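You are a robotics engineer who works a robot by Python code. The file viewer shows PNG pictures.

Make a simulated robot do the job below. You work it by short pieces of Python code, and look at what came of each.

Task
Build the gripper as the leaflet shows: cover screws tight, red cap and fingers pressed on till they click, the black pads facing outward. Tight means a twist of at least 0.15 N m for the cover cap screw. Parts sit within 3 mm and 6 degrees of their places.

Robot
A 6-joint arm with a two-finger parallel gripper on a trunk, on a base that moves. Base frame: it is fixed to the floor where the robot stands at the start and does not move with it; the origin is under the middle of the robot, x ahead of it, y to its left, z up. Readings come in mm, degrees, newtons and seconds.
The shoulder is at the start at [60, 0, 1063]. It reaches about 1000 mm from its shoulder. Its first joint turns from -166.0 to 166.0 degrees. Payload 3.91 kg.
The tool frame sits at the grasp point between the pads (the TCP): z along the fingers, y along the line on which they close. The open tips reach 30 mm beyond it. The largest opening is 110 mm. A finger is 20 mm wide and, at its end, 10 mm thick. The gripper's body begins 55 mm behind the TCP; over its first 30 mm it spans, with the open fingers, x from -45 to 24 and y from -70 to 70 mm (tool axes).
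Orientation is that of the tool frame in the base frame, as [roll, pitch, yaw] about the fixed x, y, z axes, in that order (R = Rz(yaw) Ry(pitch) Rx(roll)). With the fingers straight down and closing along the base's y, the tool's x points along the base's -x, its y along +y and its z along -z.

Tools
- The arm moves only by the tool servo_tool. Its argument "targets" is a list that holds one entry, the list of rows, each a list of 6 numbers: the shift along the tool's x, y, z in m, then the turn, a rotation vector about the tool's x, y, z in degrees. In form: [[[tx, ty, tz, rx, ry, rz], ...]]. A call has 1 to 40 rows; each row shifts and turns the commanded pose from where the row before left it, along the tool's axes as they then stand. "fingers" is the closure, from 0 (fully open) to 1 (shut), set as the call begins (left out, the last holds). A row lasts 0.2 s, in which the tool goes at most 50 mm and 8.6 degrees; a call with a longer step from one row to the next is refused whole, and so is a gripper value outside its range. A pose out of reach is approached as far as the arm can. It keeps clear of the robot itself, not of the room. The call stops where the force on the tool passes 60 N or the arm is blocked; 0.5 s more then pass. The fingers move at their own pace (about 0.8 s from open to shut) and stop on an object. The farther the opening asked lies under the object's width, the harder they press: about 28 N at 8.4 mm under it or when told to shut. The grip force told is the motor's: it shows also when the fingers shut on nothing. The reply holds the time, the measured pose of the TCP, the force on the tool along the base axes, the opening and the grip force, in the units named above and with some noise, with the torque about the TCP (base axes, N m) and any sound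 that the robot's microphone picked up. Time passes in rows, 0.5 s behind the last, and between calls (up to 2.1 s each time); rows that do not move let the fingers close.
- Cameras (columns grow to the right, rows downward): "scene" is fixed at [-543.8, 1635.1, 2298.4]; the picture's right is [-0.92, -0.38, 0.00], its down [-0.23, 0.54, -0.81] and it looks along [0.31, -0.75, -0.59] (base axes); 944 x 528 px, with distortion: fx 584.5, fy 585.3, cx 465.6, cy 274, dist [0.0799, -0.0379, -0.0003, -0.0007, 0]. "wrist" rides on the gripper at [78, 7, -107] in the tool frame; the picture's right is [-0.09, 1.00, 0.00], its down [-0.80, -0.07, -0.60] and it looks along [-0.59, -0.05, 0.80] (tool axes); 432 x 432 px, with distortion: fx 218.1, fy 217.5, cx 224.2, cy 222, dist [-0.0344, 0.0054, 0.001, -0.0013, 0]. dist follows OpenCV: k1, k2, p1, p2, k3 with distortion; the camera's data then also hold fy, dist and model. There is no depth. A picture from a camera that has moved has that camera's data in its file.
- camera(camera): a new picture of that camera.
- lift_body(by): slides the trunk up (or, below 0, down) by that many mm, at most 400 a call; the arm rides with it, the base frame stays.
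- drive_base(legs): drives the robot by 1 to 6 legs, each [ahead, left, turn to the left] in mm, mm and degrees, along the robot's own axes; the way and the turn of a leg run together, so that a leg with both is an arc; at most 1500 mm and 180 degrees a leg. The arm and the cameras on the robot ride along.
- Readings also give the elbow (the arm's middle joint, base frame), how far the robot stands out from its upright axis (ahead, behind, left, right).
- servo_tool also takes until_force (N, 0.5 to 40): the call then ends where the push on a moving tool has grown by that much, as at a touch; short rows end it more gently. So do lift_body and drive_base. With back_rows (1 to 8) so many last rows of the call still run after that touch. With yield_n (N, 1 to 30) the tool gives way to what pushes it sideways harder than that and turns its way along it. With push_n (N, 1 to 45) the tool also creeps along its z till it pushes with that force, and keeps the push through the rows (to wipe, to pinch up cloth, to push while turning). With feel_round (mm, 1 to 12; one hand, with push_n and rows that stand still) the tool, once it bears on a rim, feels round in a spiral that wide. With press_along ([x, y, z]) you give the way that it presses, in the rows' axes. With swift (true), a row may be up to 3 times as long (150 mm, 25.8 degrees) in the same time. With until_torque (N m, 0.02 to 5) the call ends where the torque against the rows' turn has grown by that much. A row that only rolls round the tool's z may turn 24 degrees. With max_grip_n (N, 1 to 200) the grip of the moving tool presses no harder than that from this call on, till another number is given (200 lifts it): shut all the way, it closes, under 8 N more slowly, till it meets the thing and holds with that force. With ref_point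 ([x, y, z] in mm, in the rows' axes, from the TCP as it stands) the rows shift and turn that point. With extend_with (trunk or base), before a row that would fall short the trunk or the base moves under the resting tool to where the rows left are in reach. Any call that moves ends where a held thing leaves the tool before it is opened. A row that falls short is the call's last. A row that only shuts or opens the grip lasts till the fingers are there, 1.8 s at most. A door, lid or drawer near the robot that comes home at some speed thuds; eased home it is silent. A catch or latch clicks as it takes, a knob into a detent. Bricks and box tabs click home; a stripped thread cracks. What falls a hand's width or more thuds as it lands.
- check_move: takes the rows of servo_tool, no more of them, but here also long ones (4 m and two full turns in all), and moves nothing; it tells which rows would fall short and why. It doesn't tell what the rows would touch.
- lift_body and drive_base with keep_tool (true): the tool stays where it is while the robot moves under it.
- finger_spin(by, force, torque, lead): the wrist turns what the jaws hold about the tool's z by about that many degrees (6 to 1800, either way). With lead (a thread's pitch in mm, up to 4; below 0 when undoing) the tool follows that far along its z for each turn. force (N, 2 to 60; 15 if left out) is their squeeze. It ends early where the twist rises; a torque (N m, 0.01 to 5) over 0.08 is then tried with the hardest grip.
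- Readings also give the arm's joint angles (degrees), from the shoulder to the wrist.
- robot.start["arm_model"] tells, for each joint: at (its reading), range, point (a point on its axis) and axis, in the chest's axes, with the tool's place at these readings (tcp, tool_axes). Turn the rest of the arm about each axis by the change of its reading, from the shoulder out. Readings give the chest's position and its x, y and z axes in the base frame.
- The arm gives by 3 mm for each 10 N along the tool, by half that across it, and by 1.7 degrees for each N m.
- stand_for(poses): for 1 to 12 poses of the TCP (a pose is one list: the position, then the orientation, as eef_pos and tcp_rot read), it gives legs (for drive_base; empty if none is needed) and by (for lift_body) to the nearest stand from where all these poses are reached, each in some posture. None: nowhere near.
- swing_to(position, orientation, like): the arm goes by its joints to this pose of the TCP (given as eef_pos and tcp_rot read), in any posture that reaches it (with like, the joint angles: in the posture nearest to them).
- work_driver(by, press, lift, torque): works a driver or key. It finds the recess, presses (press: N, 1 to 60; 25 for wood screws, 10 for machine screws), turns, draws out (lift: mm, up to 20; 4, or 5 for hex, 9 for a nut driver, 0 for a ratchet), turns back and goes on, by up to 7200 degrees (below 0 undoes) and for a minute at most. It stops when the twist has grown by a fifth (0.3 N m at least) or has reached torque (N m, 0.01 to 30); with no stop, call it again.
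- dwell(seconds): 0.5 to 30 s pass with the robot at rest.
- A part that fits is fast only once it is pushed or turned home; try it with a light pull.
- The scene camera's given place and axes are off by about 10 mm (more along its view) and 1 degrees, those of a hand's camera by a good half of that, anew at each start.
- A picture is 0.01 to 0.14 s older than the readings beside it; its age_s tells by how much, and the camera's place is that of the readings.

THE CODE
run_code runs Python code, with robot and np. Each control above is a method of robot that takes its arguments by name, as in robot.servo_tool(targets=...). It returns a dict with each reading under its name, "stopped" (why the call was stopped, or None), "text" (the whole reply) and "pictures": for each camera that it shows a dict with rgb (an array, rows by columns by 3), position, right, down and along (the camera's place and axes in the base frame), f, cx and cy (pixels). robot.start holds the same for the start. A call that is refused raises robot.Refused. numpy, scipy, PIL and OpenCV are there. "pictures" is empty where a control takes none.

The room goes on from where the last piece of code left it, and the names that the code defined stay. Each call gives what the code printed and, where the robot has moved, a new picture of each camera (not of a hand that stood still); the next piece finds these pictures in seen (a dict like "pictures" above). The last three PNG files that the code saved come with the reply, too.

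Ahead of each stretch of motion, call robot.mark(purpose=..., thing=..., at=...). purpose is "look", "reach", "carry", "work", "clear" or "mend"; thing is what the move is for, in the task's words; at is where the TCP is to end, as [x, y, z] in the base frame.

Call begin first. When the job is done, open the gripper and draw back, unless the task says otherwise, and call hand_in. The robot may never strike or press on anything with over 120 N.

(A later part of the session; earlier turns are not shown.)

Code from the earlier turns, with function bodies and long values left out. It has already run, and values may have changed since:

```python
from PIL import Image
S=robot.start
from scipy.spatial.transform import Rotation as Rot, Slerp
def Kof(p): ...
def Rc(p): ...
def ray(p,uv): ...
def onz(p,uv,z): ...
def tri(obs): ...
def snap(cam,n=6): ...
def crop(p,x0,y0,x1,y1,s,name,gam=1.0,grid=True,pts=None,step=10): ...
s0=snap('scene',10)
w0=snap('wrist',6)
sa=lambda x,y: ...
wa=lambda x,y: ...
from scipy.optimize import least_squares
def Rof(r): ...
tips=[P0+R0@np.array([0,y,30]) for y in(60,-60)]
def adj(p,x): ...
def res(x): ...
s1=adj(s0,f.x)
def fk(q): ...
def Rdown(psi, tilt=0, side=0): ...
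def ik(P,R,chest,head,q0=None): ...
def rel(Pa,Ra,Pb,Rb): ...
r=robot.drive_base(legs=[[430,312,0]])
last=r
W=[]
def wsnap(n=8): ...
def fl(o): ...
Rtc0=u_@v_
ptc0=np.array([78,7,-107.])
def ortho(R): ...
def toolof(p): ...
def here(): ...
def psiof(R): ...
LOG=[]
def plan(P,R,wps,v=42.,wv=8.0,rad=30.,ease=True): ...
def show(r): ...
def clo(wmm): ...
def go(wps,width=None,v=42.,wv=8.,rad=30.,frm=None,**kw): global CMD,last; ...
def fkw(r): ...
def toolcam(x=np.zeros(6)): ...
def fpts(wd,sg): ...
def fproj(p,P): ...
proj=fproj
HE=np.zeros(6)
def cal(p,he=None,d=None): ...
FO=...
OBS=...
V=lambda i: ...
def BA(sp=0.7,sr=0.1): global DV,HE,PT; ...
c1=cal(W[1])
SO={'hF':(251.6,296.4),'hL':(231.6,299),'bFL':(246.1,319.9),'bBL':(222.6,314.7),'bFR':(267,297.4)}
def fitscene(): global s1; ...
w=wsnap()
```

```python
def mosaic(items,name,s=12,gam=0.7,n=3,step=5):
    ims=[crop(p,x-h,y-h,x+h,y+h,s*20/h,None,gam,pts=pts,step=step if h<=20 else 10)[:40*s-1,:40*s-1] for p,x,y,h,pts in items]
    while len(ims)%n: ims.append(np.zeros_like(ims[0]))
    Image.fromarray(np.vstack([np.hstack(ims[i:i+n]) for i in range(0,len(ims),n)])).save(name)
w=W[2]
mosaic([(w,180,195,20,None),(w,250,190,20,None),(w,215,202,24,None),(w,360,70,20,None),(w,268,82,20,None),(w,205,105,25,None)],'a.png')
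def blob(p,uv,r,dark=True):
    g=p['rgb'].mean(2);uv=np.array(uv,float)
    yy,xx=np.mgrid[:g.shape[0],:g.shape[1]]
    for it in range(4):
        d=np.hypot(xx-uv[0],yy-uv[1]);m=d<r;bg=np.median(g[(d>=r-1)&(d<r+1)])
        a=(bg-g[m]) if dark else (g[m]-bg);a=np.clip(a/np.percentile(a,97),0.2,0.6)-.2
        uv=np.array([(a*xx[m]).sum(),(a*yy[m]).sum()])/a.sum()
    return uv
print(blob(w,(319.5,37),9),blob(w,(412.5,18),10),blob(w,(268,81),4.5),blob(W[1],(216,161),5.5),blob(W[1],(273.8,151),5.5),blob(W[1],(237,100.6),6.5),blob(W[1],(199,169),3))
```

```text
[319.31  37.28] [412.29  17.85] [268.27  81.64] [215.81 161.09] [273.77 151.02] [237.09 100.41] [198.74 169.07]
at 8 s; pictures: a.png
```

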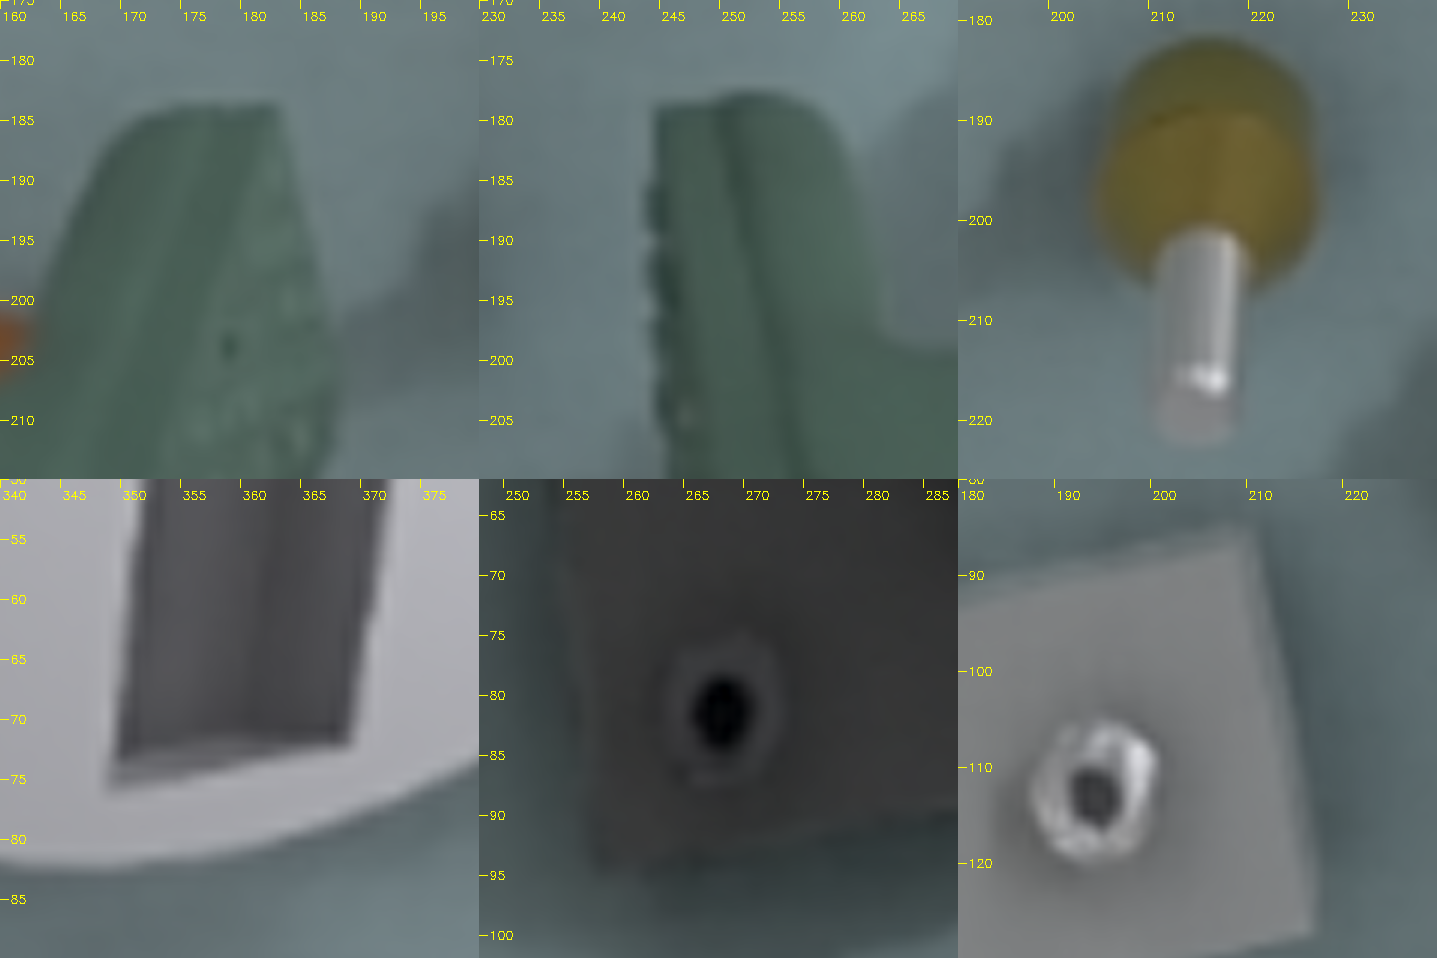

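```python
def setpose(p,r,extra=None):
    Pa,Ra=toolof0(p);Ps=[Pa,np.array(r['eef_pos'])];Rs=[Ra,Rof(r)]
    if extra is not None: Ps.append(extra[0]);Rs.append(extra[1])
    p['P0']=np.mean(Ps,0);p['R0']=ortho(np.mean(Rs,0))
def toolof0(p):
    R=ortho(Rc(p))@Rtc0.T;return np.array(p['position'])-R@ptc0,R
def toolof(p): return (p['P0'],p['R0']) if 'P0' in p else toolof0(p)
setpose(w0,S);setpose(W[0],r);setpose(W[1],LOG[0][0]);setpose(W[2],LOG[1][0])
def wsnap(n=8):
    p=snap('wrist',n);p['i']=len(W);setpose(p,last);p['w']=last['width'];W.append(p);return p
FO+=[(40.3,-1,10,(183.2,183.6)),(40.3,1,10,(244.5,178.7))]
OBS['hL'][2]=(412.29,17.85);OBS['hR']={1:(215.81,161.09),2:(319.31,37.28)};OBS['bBR']={1:(198.74,169.07),2:(268.27,81.64)}
OBS['sB+'][2]=(369.5,72.2);OBS['sB-'][2]=(348.9,76.3)
OBS['blk1']={1:(51,196),2:(60.3,122)};OBS['blk2']={1:(66,216),2:(80,156.4)}
def pol(a,r,t=0,z=0): a=np.radians(a);return np.array([r*np.cos(a)-t*np.sin(a),r*np.sin(a)+t*np.cos(a),z])
def bodypts(B):
    c=B[:3];th,rh,re,hw=B[3:7]
    return {'hF':c+pol(th+180,rh),'hL':c+pol(th+60,rh),'hR':c+pol(th-60,rh),'sB+':c+pol(th,re,hw),'sB-':c+pol(th,re,-hw),
    'sL1':c+pol(th+120,re,hw),'sL2':c+pol(th+120,re,-hw),'sR1':c+pol(th-120,re,-hw),'sR2':c+pol(th-120,re,hw)}
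B=np.array([851,367,918,5.5,40,51,8.]);FP=np.array([.7,0,10.])
def BA(sp=0.7,sr=0.1,verbose=True):
    global HE,PT,DV,B,FP
    bn=list(bodypts(B));names=[k for k in OBS if len(OBS[k])>1 and k not in bn];vs=sorted({i for k in names+bn for i in OBS[k]})
    X0=np.array([tri([(cal(V(i)),uv) for i,uv in OBS[k].items()])[0] for k in names]);nv=6*len(vs)
    def rs(x,pr=False):
        he=x[:6];b=x[6:13];fp=x[13:16];d=x[16:16+nv].reshape(-1,6);X=dict(zip(names,x[16+nv:].reshape(-1,3)));X.update(bodypts(b))
        tc=toolcam(he);o=[(proj(tc,[[a/10*fp[2],sg*(wd/2+fp[0]),30+fp[1]] for wd,sg,a,uv in FO])-np.array([f[3] for f in FO])).ravel()/0.35]
        for j,i in enumerate(vs):
            ks=[k for k in X if i in OBS[k]]
            o.append((proj(cal(V(i),he,d[j]),[X[k] for k in ks])-np.array([OBS[k][i] for k in ks])).ravel()/0.3)
        if pr: print([round(float(np.sqrt(np.mean(a**2))),2) for a in o]);return X
        return np.concatenate(o+[he[:3]/0.6,he[3:]/6,(fp-[.7,-.2,9.9])/[.7,.4,.3],(d[:,:3]/sr).ravel(),(d[:,3:]/sp).ravel()])
    f=least_squares(rs,np.r_[HE,B,FP,np.zeros(nv),X0.ravel()]);PT=rs(f.x,True)
    HE=f.x[:6];B=f.x[6:13];FP=f.x[13:16];sd=np.sqrt(np.diag(np.linalg.inv(f.jac.T@f.jac)))
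    DV=dict(zip(vs,f.x[16:16+nv].reshape(-1,6)))
    print('HE',HE,'sd',sd[:6],'\nB',B,sd[6:13],'FP',FP,'cost',f.cost)
    if verbose:
        for i in vs: print(i,DV[i])
BA()
C=lambda i:cal(V(i),None,DV.get(i))
print({k:v for k,v in PT.items() if k[0]=='b'})
print('rod top',tri([(C(1),(166,262)),(C(2),(214.8,219))]),tri([(s1,(225,262.5)),(C(2),(214.8,219))]))
print('shoulder',tri([(C(1),(171.3,242)),(C(2),(216,198))]))
```

```text
[0.37, 1.01, 0.35, 0.53, 0.36]
HE [ 0.03 -0.49 -0.   -2.8   6.32  2.53] sd [0.15 0.16 0.09 0.55 0.45 0.85] 
B [849.33 367.14 920.52   5.39  39.76  50.49   8.32] [0.76 0.64 1.17 0.14 0.19 0.19 0.1 ] FP [ 0.73 -0.21  9.71] cost 17.796351688133157
-1 [ 0.04 -0.04 -0.01 -0.09 -0.11  0.02]
0 [-0.01  0.02 -0.02 -0.2   0.01  0.15]
1 [ 0.   -0.    0.04  0.67  0.26 -0.31]
2 [-0.05  0.02 -0.03 -0.38 -0.16  0.14]
{'bFR': array([808.43, 295.32, 866.13]), 'bFL': array([795.53, 430.34, 865.08]), 'bBL': array([890.36, 438.54, 864.79]), 'bBR': array([903.22, 304.11, 866.98]), 'blk1': array([915.71,  78.1 , 889.56]), 'blk2': array([955.65,  78.74, 886.32])}
rod top (array([1037.2 ,  232.94,  923.26]), [0.34, 0.34]) (array([1040.  ,  232.97,  921.32]), [1.52, 1.52])
shoulder (array([1035.66,  232.99,  875.67]), [0.32, 0.32])
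at 8 s; pictures: none, as the robot has not moved
```

```python
def est():
    p={'position':None};q=robot.camera(camera='wrist')['pictures']['wrist'];setpose(q,last);return q['P0'],q['R0']
c=C(2)
go([([1037,233,970],Rdown(0))],width=28,frm=(c['P'],c['R']))
w=wsnap();crop(w,150,100,290,240,8,'a.png',0.8)
crop(w,0,60,180,270,5,'b.png',0.8)
```

```text
t 9.1 stop None | eef [1032.9, 232.3, 969.1] [-179.9, -0.1, -179.8] | cam-tool [1032.73  230.12  970.81] psi 0.19 zax [-0.15 -0.18] | F [-0.6, 1.2, -0.6] T [0.01, 0.0, -0.03] w 28.1 gf 0.0 j [2.9, 42.3, 0.0, 80.9, -0.3, 56.8, -2.5] trunk 62.0 ["joints allow a turn about the tool's z of: [170.0, -170.0]"]
at 9 s; pictures: scene, wrist, a.png, b.png
```

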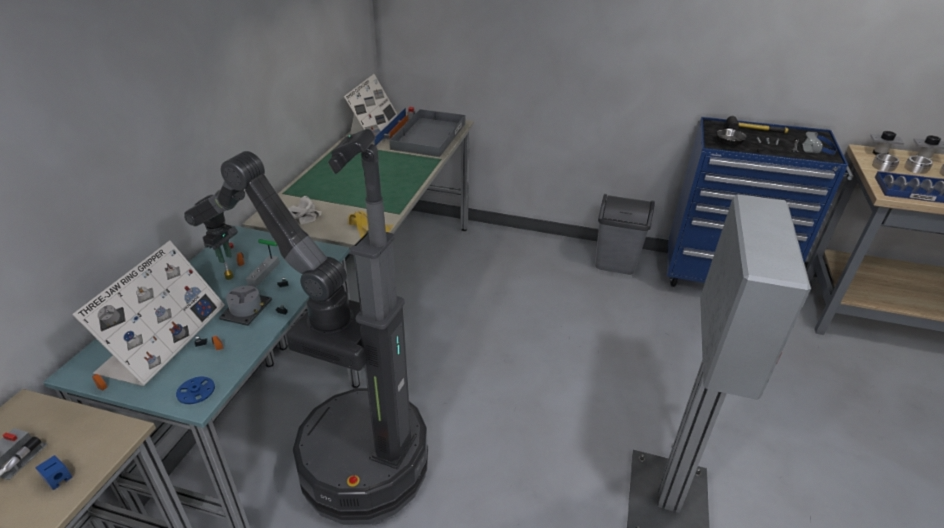

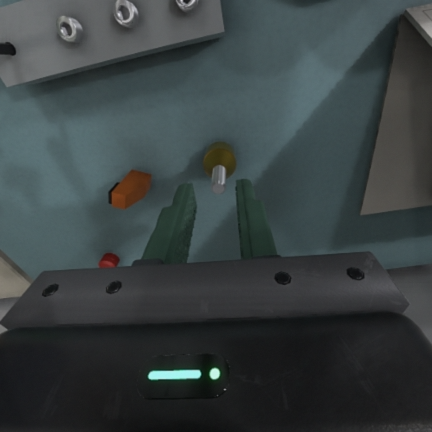

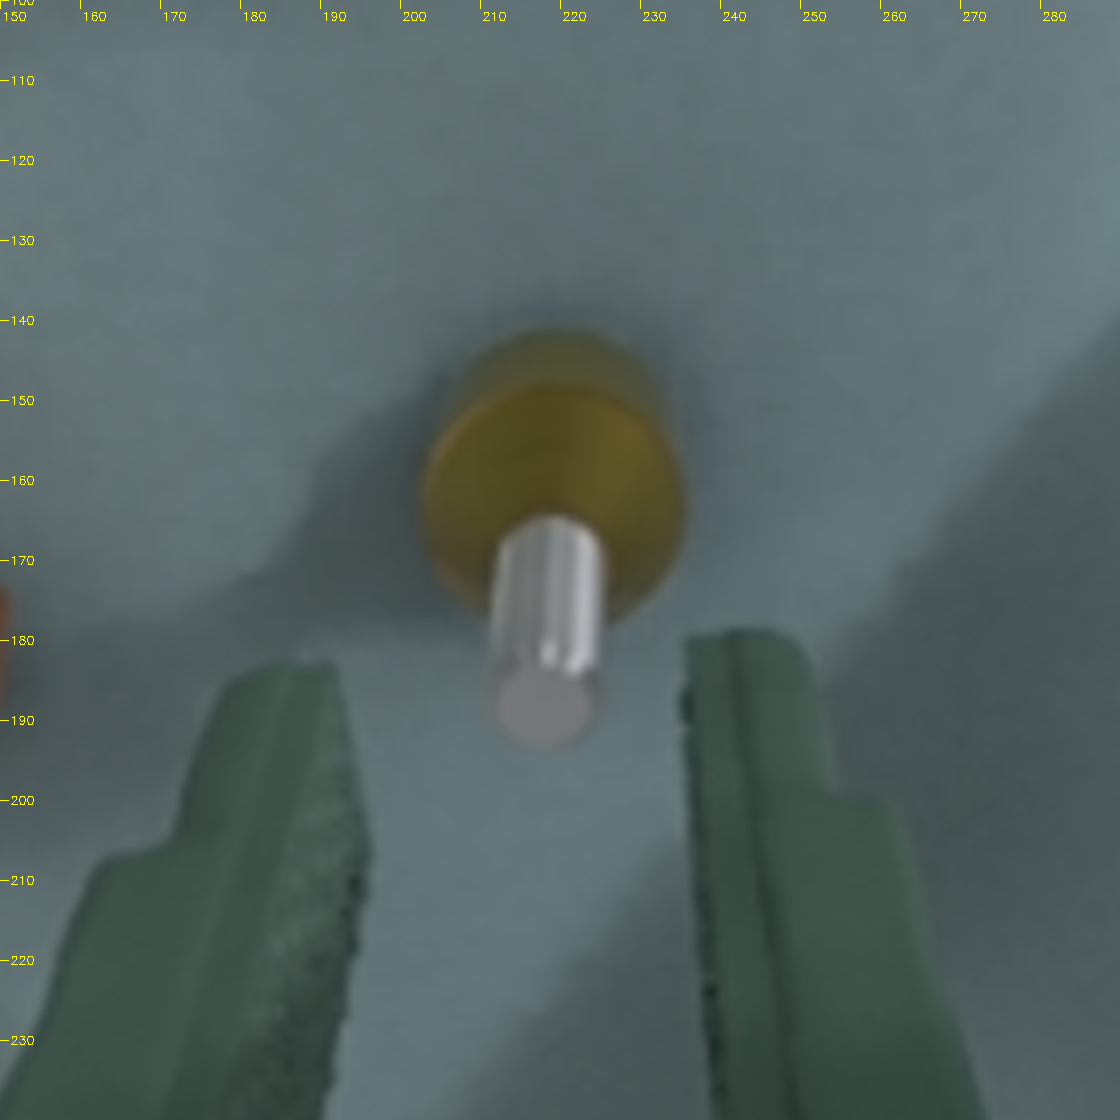

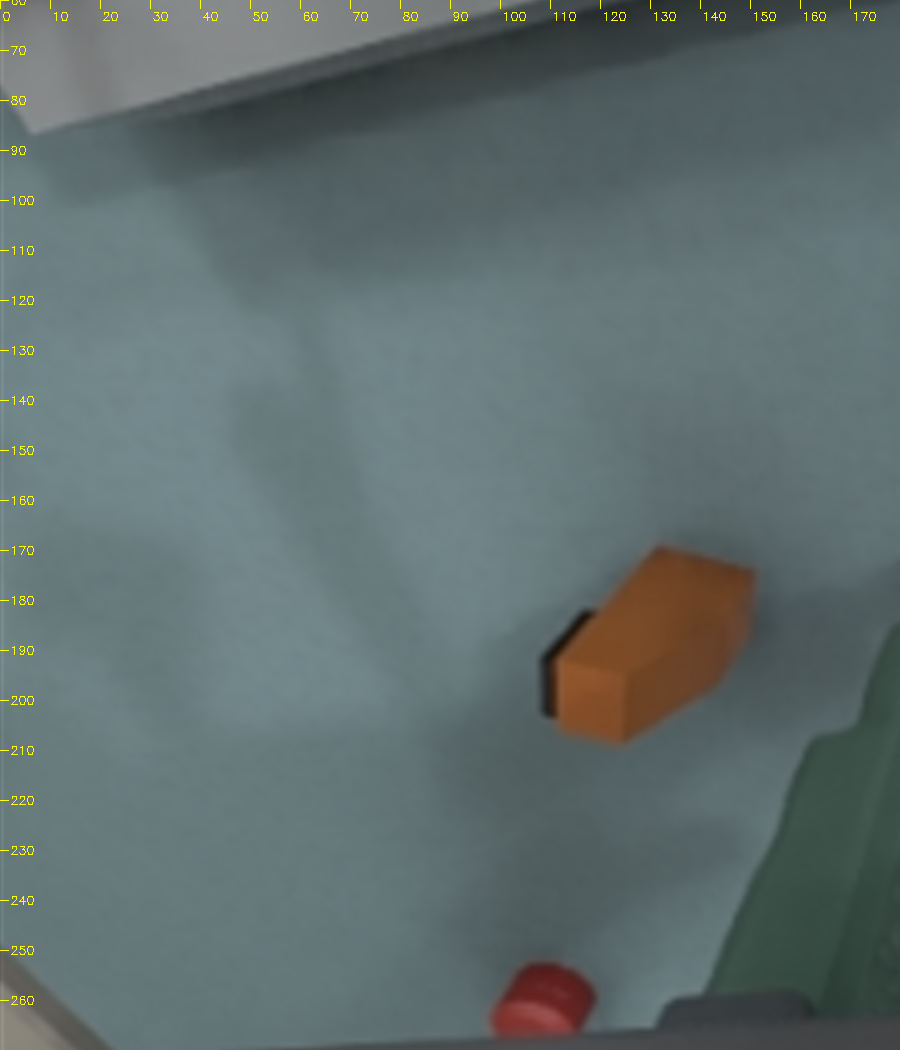

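```python
CH=np.array([448.8,320.3,1062.]);CA=np.array(LOG[0][0]['chest axes']).T
def fkw(r):
    p,R,_=fk(r['joint angles']);return CH+CA@p,CA@R
for r_,P,R in LOG: print(r_['eef_pos'],P,fkw(r_)[0],r_['chest position'],r_['robot x, y, heading'],r_['chest axes'][2])
FO+=[(28.1,-1,10,(192.2,182.7)),(28.1,1,10,(235.5,179.4))]
OBS['rod']={1:(166,262),2:(214.8,219),3:(218.0,188.3)}
OBS['blk2'][3]=(6.3,86.8)
mosaic([(W[3],215,25,20,None),(W[3],412,20,20,None),(W[3],365,205,20,None),(W[2],210,120,20,None),(W[2],335,110,20,None),(W[2],325,220,20,None)],'a.png')
mosaic([(W[3],70,28,20,None),(W[3],125,20,20,None),(W[3],20,50,20,None),(W[2],125,128,20,None),(W[2],158,120,20,None),(W[2],80,138,20,None)],'b.png')
```

```text
[848.8, 340.1, 1068.8] [ 850.44  339.63 1066.72] [ 848.4   338.59 1067.66] [448.9, 320.4, 1062.1] [449.4, 319.0, 0.4] [0.0003, 0.0001, 1.0]
[956.3, 246.4, 1033.5] [ 957.09  246.18 1033.83] [ 954.61  245.02 1034.31] [448.3, 321.1, 1061.7] [449.4, 319.0, 0.4] [0.001, -0.0001, 1.0]
[1032.9, 232.3, 969.1] [1032.73  230.12  970.81] [1031.02  230.85  970.4 ] [448.8, 321.0, 1061.7] [449.4, 319.0, 0.4] [0.0014, -0.0002, 1.0]
at 9 s; pictures: a.png, b.png
```

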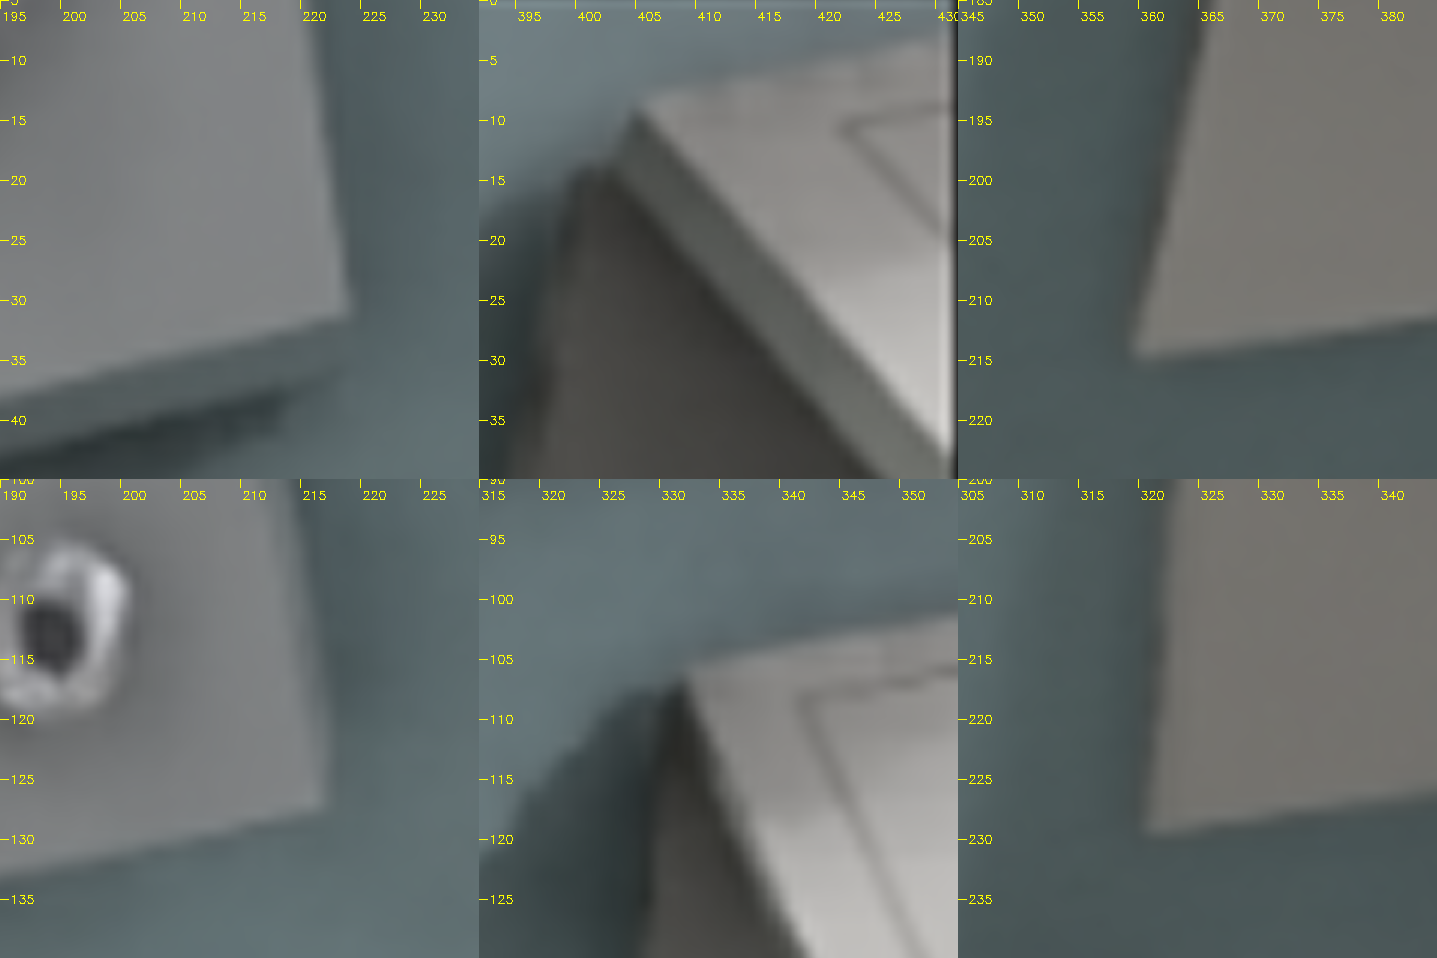

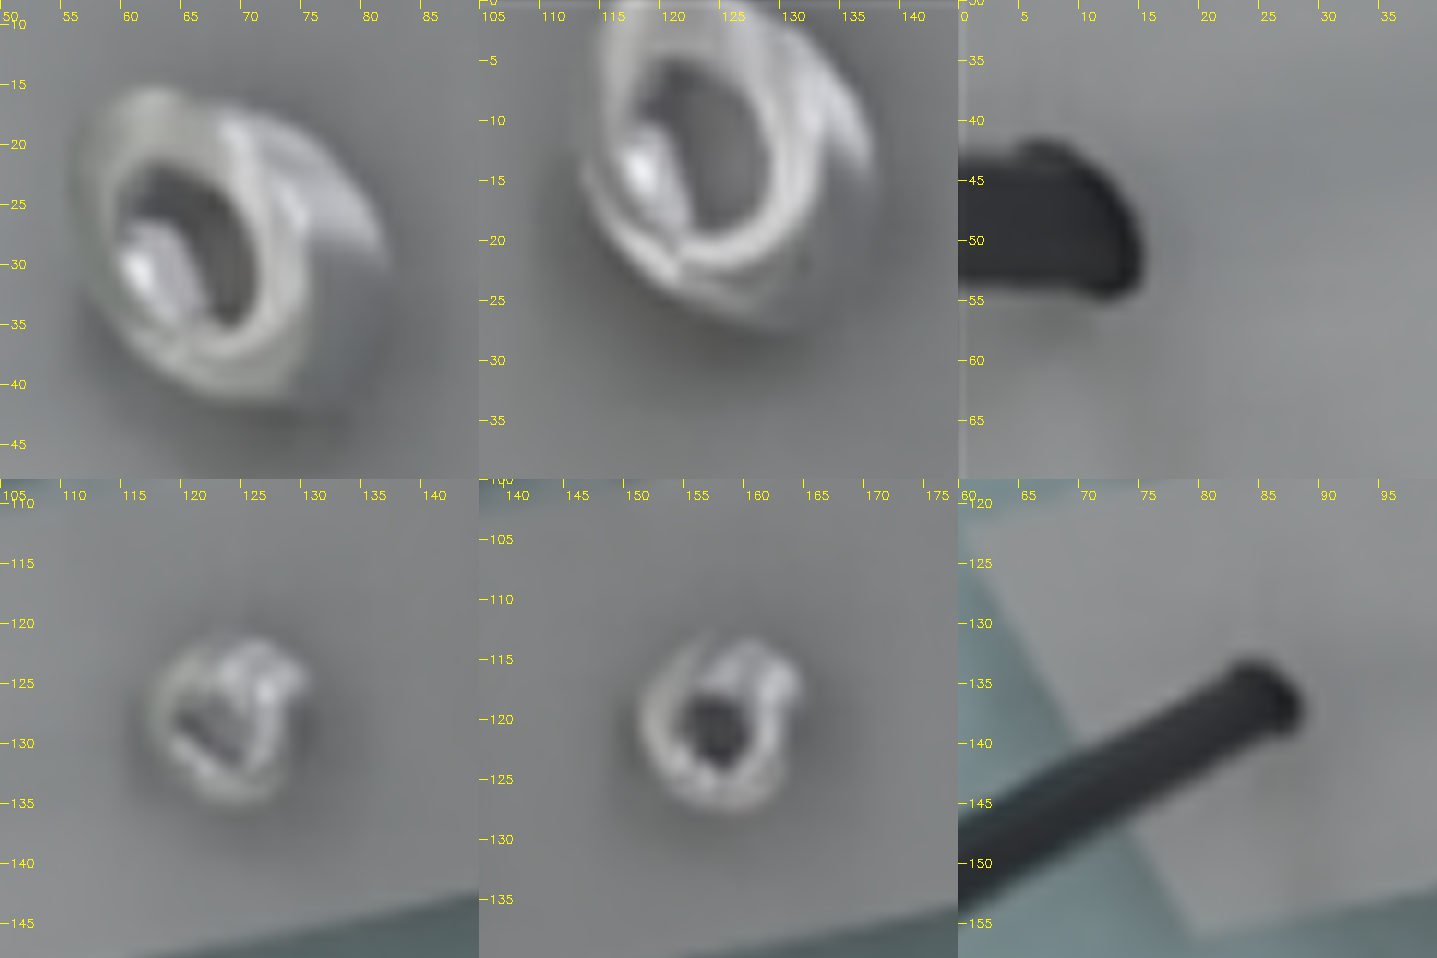

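```python
OBS['blk3']={2:(217.3,127.4),3:(224.4,31.4)};OBS['lf1']={2:(332.2,105.7),3:(404.8,8.3)};OBS['lf2']={2:(320.3,229.7),3:(359.4,215.0)};OBS['lf3']={2:(341.7,108.4),3:(422,10.5)}
OBS['sc1']={2:(122.7,128.7),3:(65.6,29)};OBS['sc2']={2:(157.4,121),3:(123.2,12.2)}
BA()
for k in('rod','blk1','blk2','blk3','lf1','lf2','sc1','sc2'):print(k,PT[k])
c=C(3);print(c['P'],'rod in tool',c['R'].T@(PT['rod']-c['P']))
from scipy.ndimage import map_coordinates
def circ(c,r,z=None,a0=0,a1=360,n=48):
    a=np.radians(np.linspace(a0,a1,n,endpoint=(a1-a0<360)));return np.c_[c[0]+r*np.cos(a),c[1]+r*np.sin(a),np.full(n,c[2] if z is None else z)]
ro=PT['rod']
pts=np.vstack([circ(ro,15,851),circ(ro,15,875),circ(ro,5,892),circ(ro,4)])
mosaic([(W[3],219,168,30,proj(C(3),pts)),(W[2],216,203,25,proj(C(2),pts)),(W[1],171,245,20,proj(C(1),pts))],'a.png')
```

```text
[0.38, 1.02, 0.34, 0.53, 0.35, 0.16]
HE [ 0.01 -0.45 -0.01 -2.93  6.24  2.54] sd [0.13 0.14 0.08 0.46 0.38 0.73] 
B [849.31 367.04 920.1    5.39  39.81  50.55   8.33] [0.63 0.53 1.02 0.14 0.17 0.18 0.1 ] FP [ 0.7  -0.21  9.71] cost 19.71936892545891
-1 [ 0.04 -0.04 -0.01 -0.12 -0.19  0.01]
0 [ 0.01  0.01 -0.01 -0.14  0.09  0.1 ]
1 [ 0.    0.01  0.02  0.64  0.15 -0.41]
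2 [-0.08 -0.   -0.   -0.29 -0.31  0.18]
3 [ 0.03  0.01 -0.03 -0.09  0.26  0.12]
rod [1038.52  232.31  921.52]
blk1 [916.16  76.63 887.93]
blk2 [956.39  77.2  884.5 ]
blk3 [940.6  245.79 884.01]
lf1 [934.43 380.19 856.86]
lf2 [1122.74  396.38  857.67]
sc1 [929.97 143.65 890.92]
sc2 [926.09 183.9  891.47]
[1032.73  231.47  970.07] rod in tool [-5.91  0.91 48.54]
at 9 s; pictures: a.png
```

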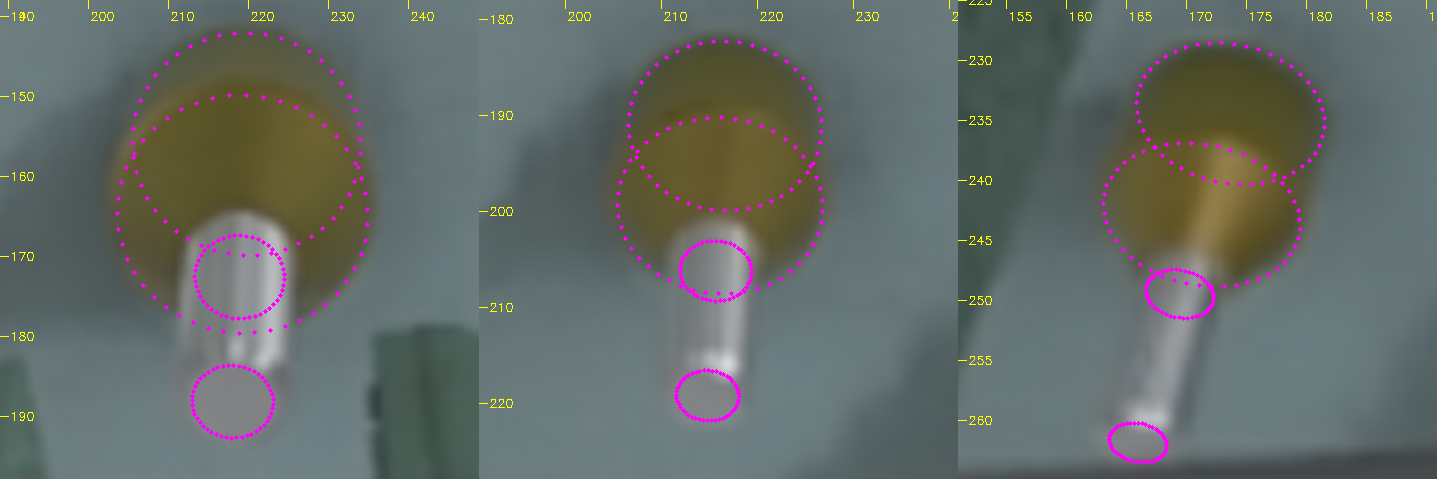

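```python
c1=C(1)
for uv in[(256.6,140),(230,147),(241,124.2)]: print('bore r',np.linalg.norm((onz(c1,uv,B[2])-B[:3])[:2]))
for z in(905,900,890,880,875,870): print(z,np.linalg.norm((onz(c1,(241,142.8),z)-B[:3])[:2]),np.linalg.norm((onz(c1,(243,148.6),z)-B[:3])[:2]))
c=C(3)
go([([ro[0],ro[1],955],Rdown(0)),([ro[0],ro[1],937],Rdown(0))],frm=(c['P'],c['R']),v=20)
w=wsnap();crop(w,150,130,290,270,8,'a.png',0.8,pts=proj(toolcam(HE),circ([0,0,15.5],4.5)))
```

```text
bore r 16.248828374805008
bore r 16.295735368758848
bore r 16.33705083920608
905 8.531440631454235 15.815095036819903
900 10.061950446210076 17.52577275262557
890 13.154900735265725 20.95010239750977
880 16.27016969591258 24.377004835161664
875 17.83252203070934 26.091104082787997
870 19.397006792783067 27.80552882753227
t 10.0 stop None | eef [1038.7, 232.9, 936.6] [-179.9, 0.0, -179.9] | cam-tool [1038.83  232.56  936.27] psi 0.26 zax [-0.11 -0.16] | F [0.7, -0.4, 0.1] T [-0.01, 0.01, 0.0] w 28.1 gf 0.0 j [2.7, 45.7, 0.0, 81.1, -0.3, 53.1, -2.3] trunk 62.0 ["joints allow a turn about the tool's z of: [170.0, -170.0]"]
at 10 s; pictures: scene, wrist, a.png
```

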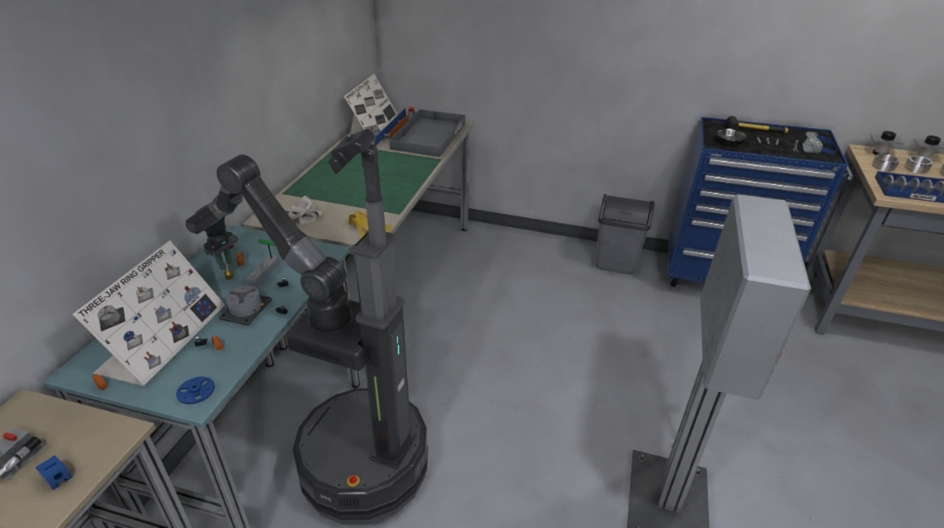

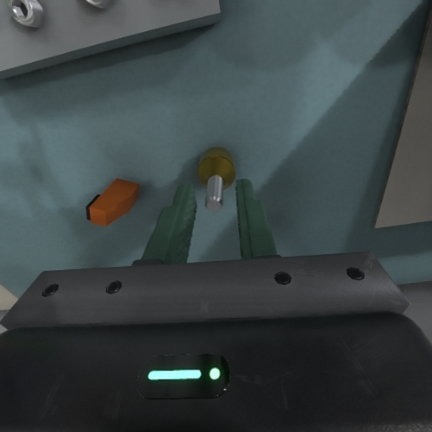

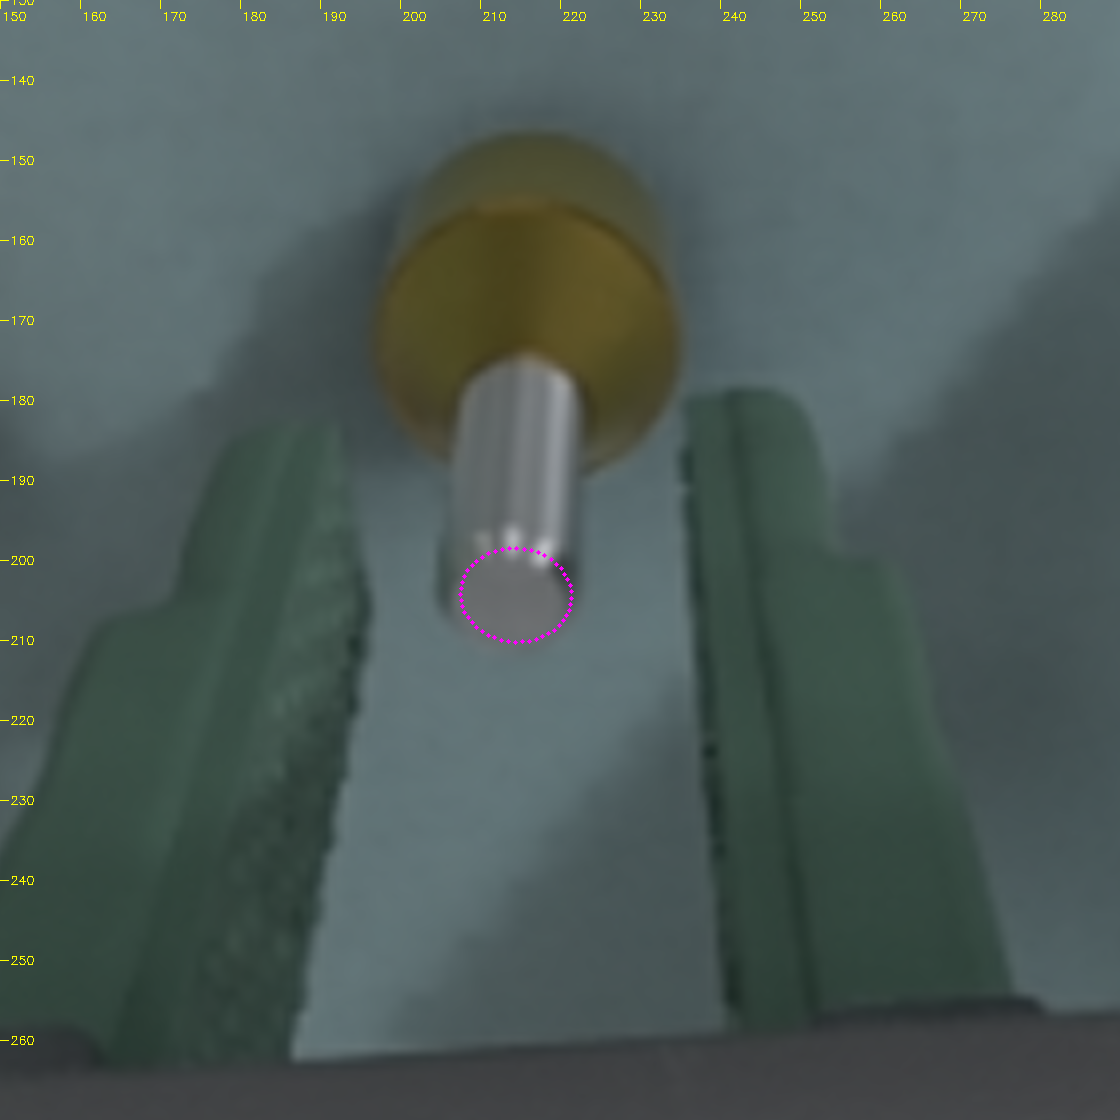

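```python
def grip(width=0,**kw):
    global last
    last=robot.servo_tool(targets=[[[0,0,0,0,0,0]]],fingers=clo(width),**kw);show(last)
grip(0)
w=wsnap()
robot.mark(purpose='carry',thing='cone piston',at=[B[0],B[1],965])
P,R=est()
go([([P[0],P[1],1030],Rdown(0)),([B[0],B[1],1035],Rdown(0)),([B[0],B[1],1015],Rdown(0))],frm=(P,R),rad=40)
w=wsnap();crop(w,120,60,320,270,6,'a.png',0.8)
```

```text
t 10.8 stop None | eef [1037.8, 232.8, 936.7] [179.8, -0.3, -179.8] | cam-tool [1038.3   232.22  936.08] psi 0.21 zax [-0.28  0.29] | F [-0.2, -0.1, -0.4] T [-0.01, 0.03, 0.02] w 11.3 gf 28.2 j [2.9, 45.9, 0.0, 80.9, 0.3, 53.4, -2.8] trunk 62.0 ['mean force: [-0.05, 0.02, 0.04]', "joints allow a turn about the tool's z of: [170.0, -170.0]"]
t 12.0 stop stopped in row 4: the held thing left the tool; the commanded pose is now the measured one | eef [1014.2, 251.7, 1028.1] [-179.9, 0.3, -179.7] | cam-tool [1013.47  251.47 1026.44] psi 0.21 zax [0.19 0.1 ] | F [0.2, -0.7, 0.0] T [-0.03, 0.01, 0.01] w 0.0 gf 22.5 j [0.9, 35.2, 0.0, 82.1, -0.1, 62.4, -0.6] trunk 62.0 ["joints allow a turn about the tool's z of: [170.0, -170.0]", 'stopped in row 4: the held thing left the tool; the commanded pose is now the measured one']
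at 12 s; pictures: scene, wrist, a.png
```

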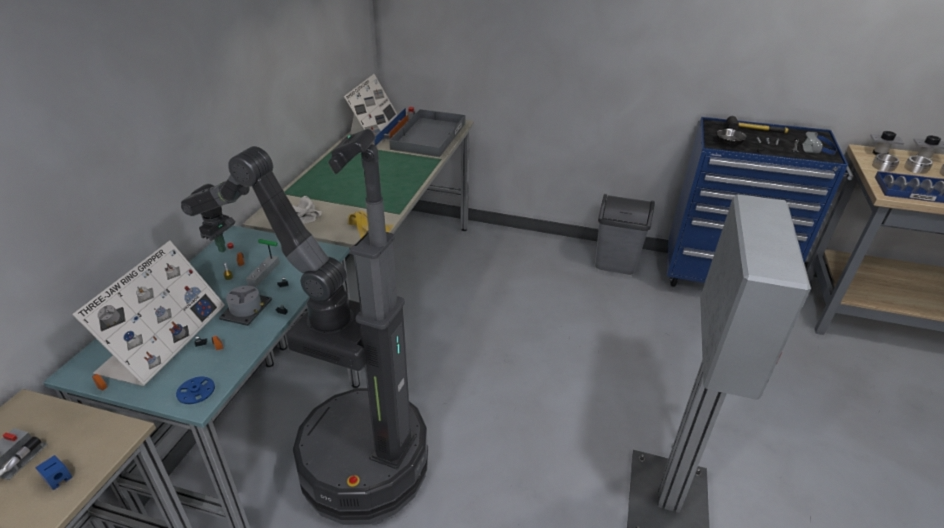

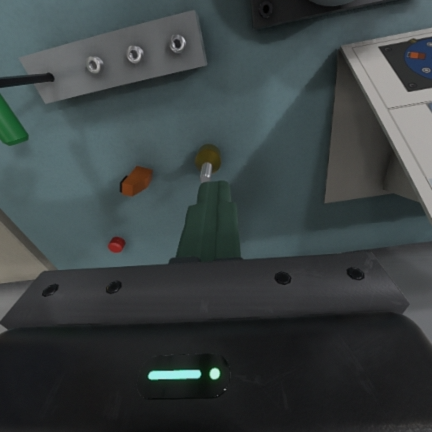

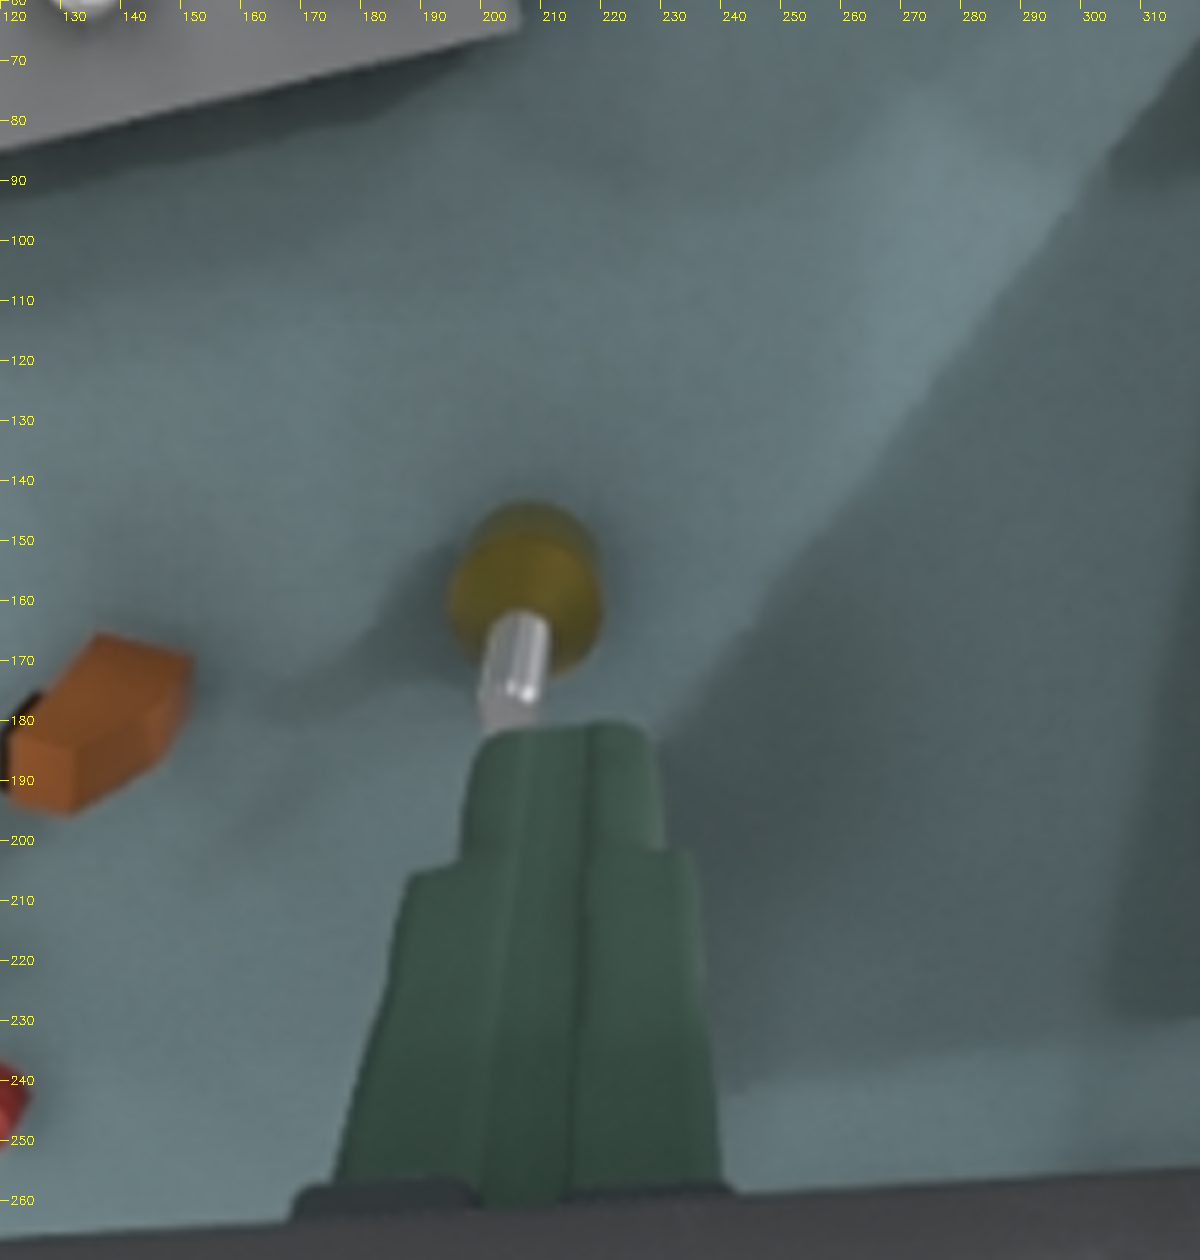

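```python
print(LOG[-2][0]['text']);print(last['text'])
pts=np.vstack([circ(ro,15.7,852),circ(ro,15.7,872),circ(ro,4.5)])
mosaic([(W[4],215,190,50,proj(C(4),pts)),(W[5],215,190,50,None),(W[6],207,165,30,proj(C(6),pts))],'a.png',s=13)
```

```text
t: 10.8
eef_pos: [1037.8, 232.8, 936.7]
tcp_rot: [179.8, -0.3, -179.8]
ft_force: [-0.2, -0.1, -0.4]
mean force: [-0.05, 0.02, 0.04]
wrist_torque: [-0.01, 0.03, 0.02]
width: 11.3
finger_force: 28.2
joint angles: [2.9, 45.9, 0.0, 80.9, 0.3, 53.4, -2.8]
elbow: [782.5, 311.2, 1397.9]
joints allow a turn about the tool's z of: [170.0, -170.0]
trunk travel left (down, up): [-478.0, 62.0]
robot x, y, heading: [449.4, 319.0, 0.4]
stands out: [640.0, 280.0, 280.0, 280.0]
chest position: [449.9, 319.7, 1062.6]
chest axes: [[1.0, 0.0073, -0.0015], [-0.0073, 1.0, 0.0002], [0.0015, -0.0002, 1.0]]
t: 12.0
eef_pos: [1014.2, 251.7, 1028.1]
tcp_rot: [-179.9, 0.3, -179.7]
ft_force: [0.2, -0.7, 0.0]
wrist_torque: [-0.03, 0.01, 0.01]
width: 0.0
finger_force: 22.5
joint angles: [0.9, 35.2, 0.0, 82.1, -0.1, 62.4, -0.6]
elbow: [715.2, 317.5, 1443.4]
joints allow a turn about the tool's z of: [170.0, -170.0]
trunk travel left (down, up): [-478.0, 62.0]
robot x, y, heading: [449.4, 319.0, 0.4]
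stands out: [610.0, 280.0, 280.0, 280.0]
chest position: [449.7, 319.9, 1062.6]
chest axes: [[1.0, 0.0074, -0.0013], [-0.0074, 1.0, 0.0001], [0.0013, -0.0001, 1.0]]
stopped in row 4: the held thing left the tool; the commanded pose is now the measured one
at 12 s; pictures: a.png
```

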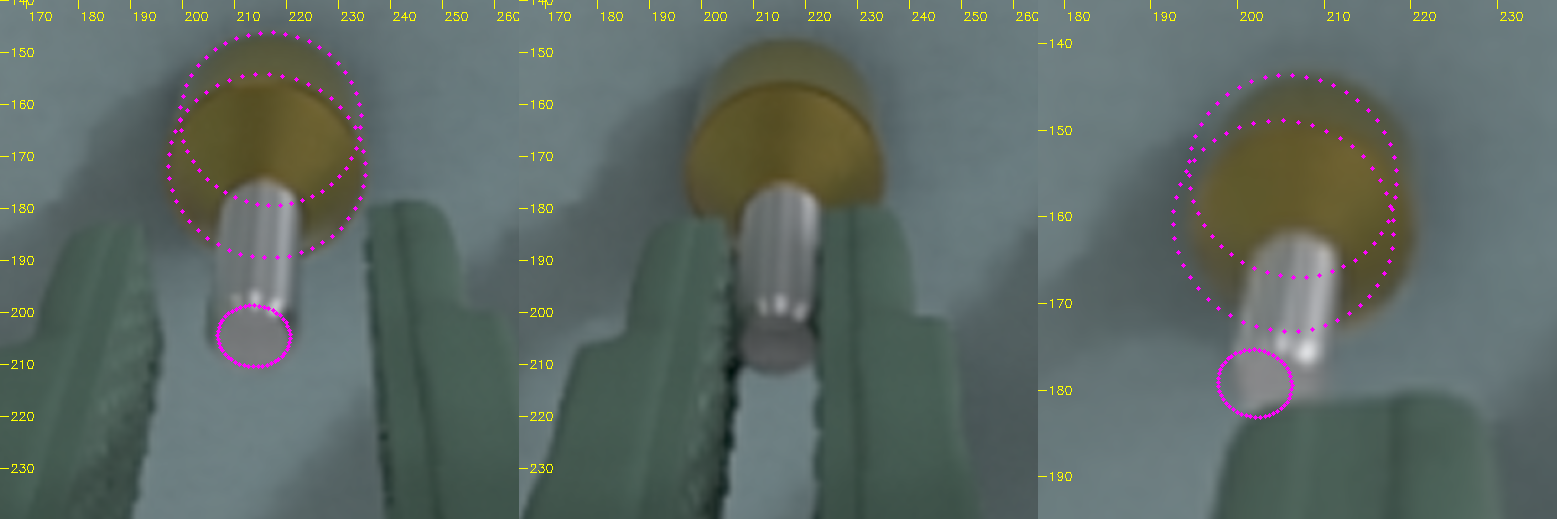

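```python
c=C(6)
q=onz(c,(204.8,179.2),921.5);print(q,onz(c,(207.6,161),872.5))
robot.mark(purpose='mend',thing='cone piston',at=[q[0],q[1],927])
go([([q[0],q[1],968],Rdown(0)),([q[0],q[1],927],Rdown(0))],width=34,frm=(c['P'],c['R']),v=30,rad=12)
w=wsnap();crop(w,150,130,290,270,8,'a.png',0.8,pts=proj(toolcam(HE),circ([0,0,5.5],4.5)))
```

```text
[1038.72  235.25  921.5 ] [1038.01  235.26  872.5 ]
t 13.5 stop None | eef [1040.1, 233.0, 926.0] [180.0, 0.2, -179.7] | cam-tool [1040.61  230.94  925.67] psi 0.24 zax [0.21 0.06] | F [-0.5, 0.0, 0.8] T [0.0, -0.01, 0.01] w 34.2 gf 0.0 j [2.9, 46.9, 0.0, 81.1, 0.0, 51.7, -2.6] trunk 62.0 ["joints allow a turn about the tool's z of: [170.0, -170.0]"]
at 13 s; pictures: scene, wrist, a.png
```

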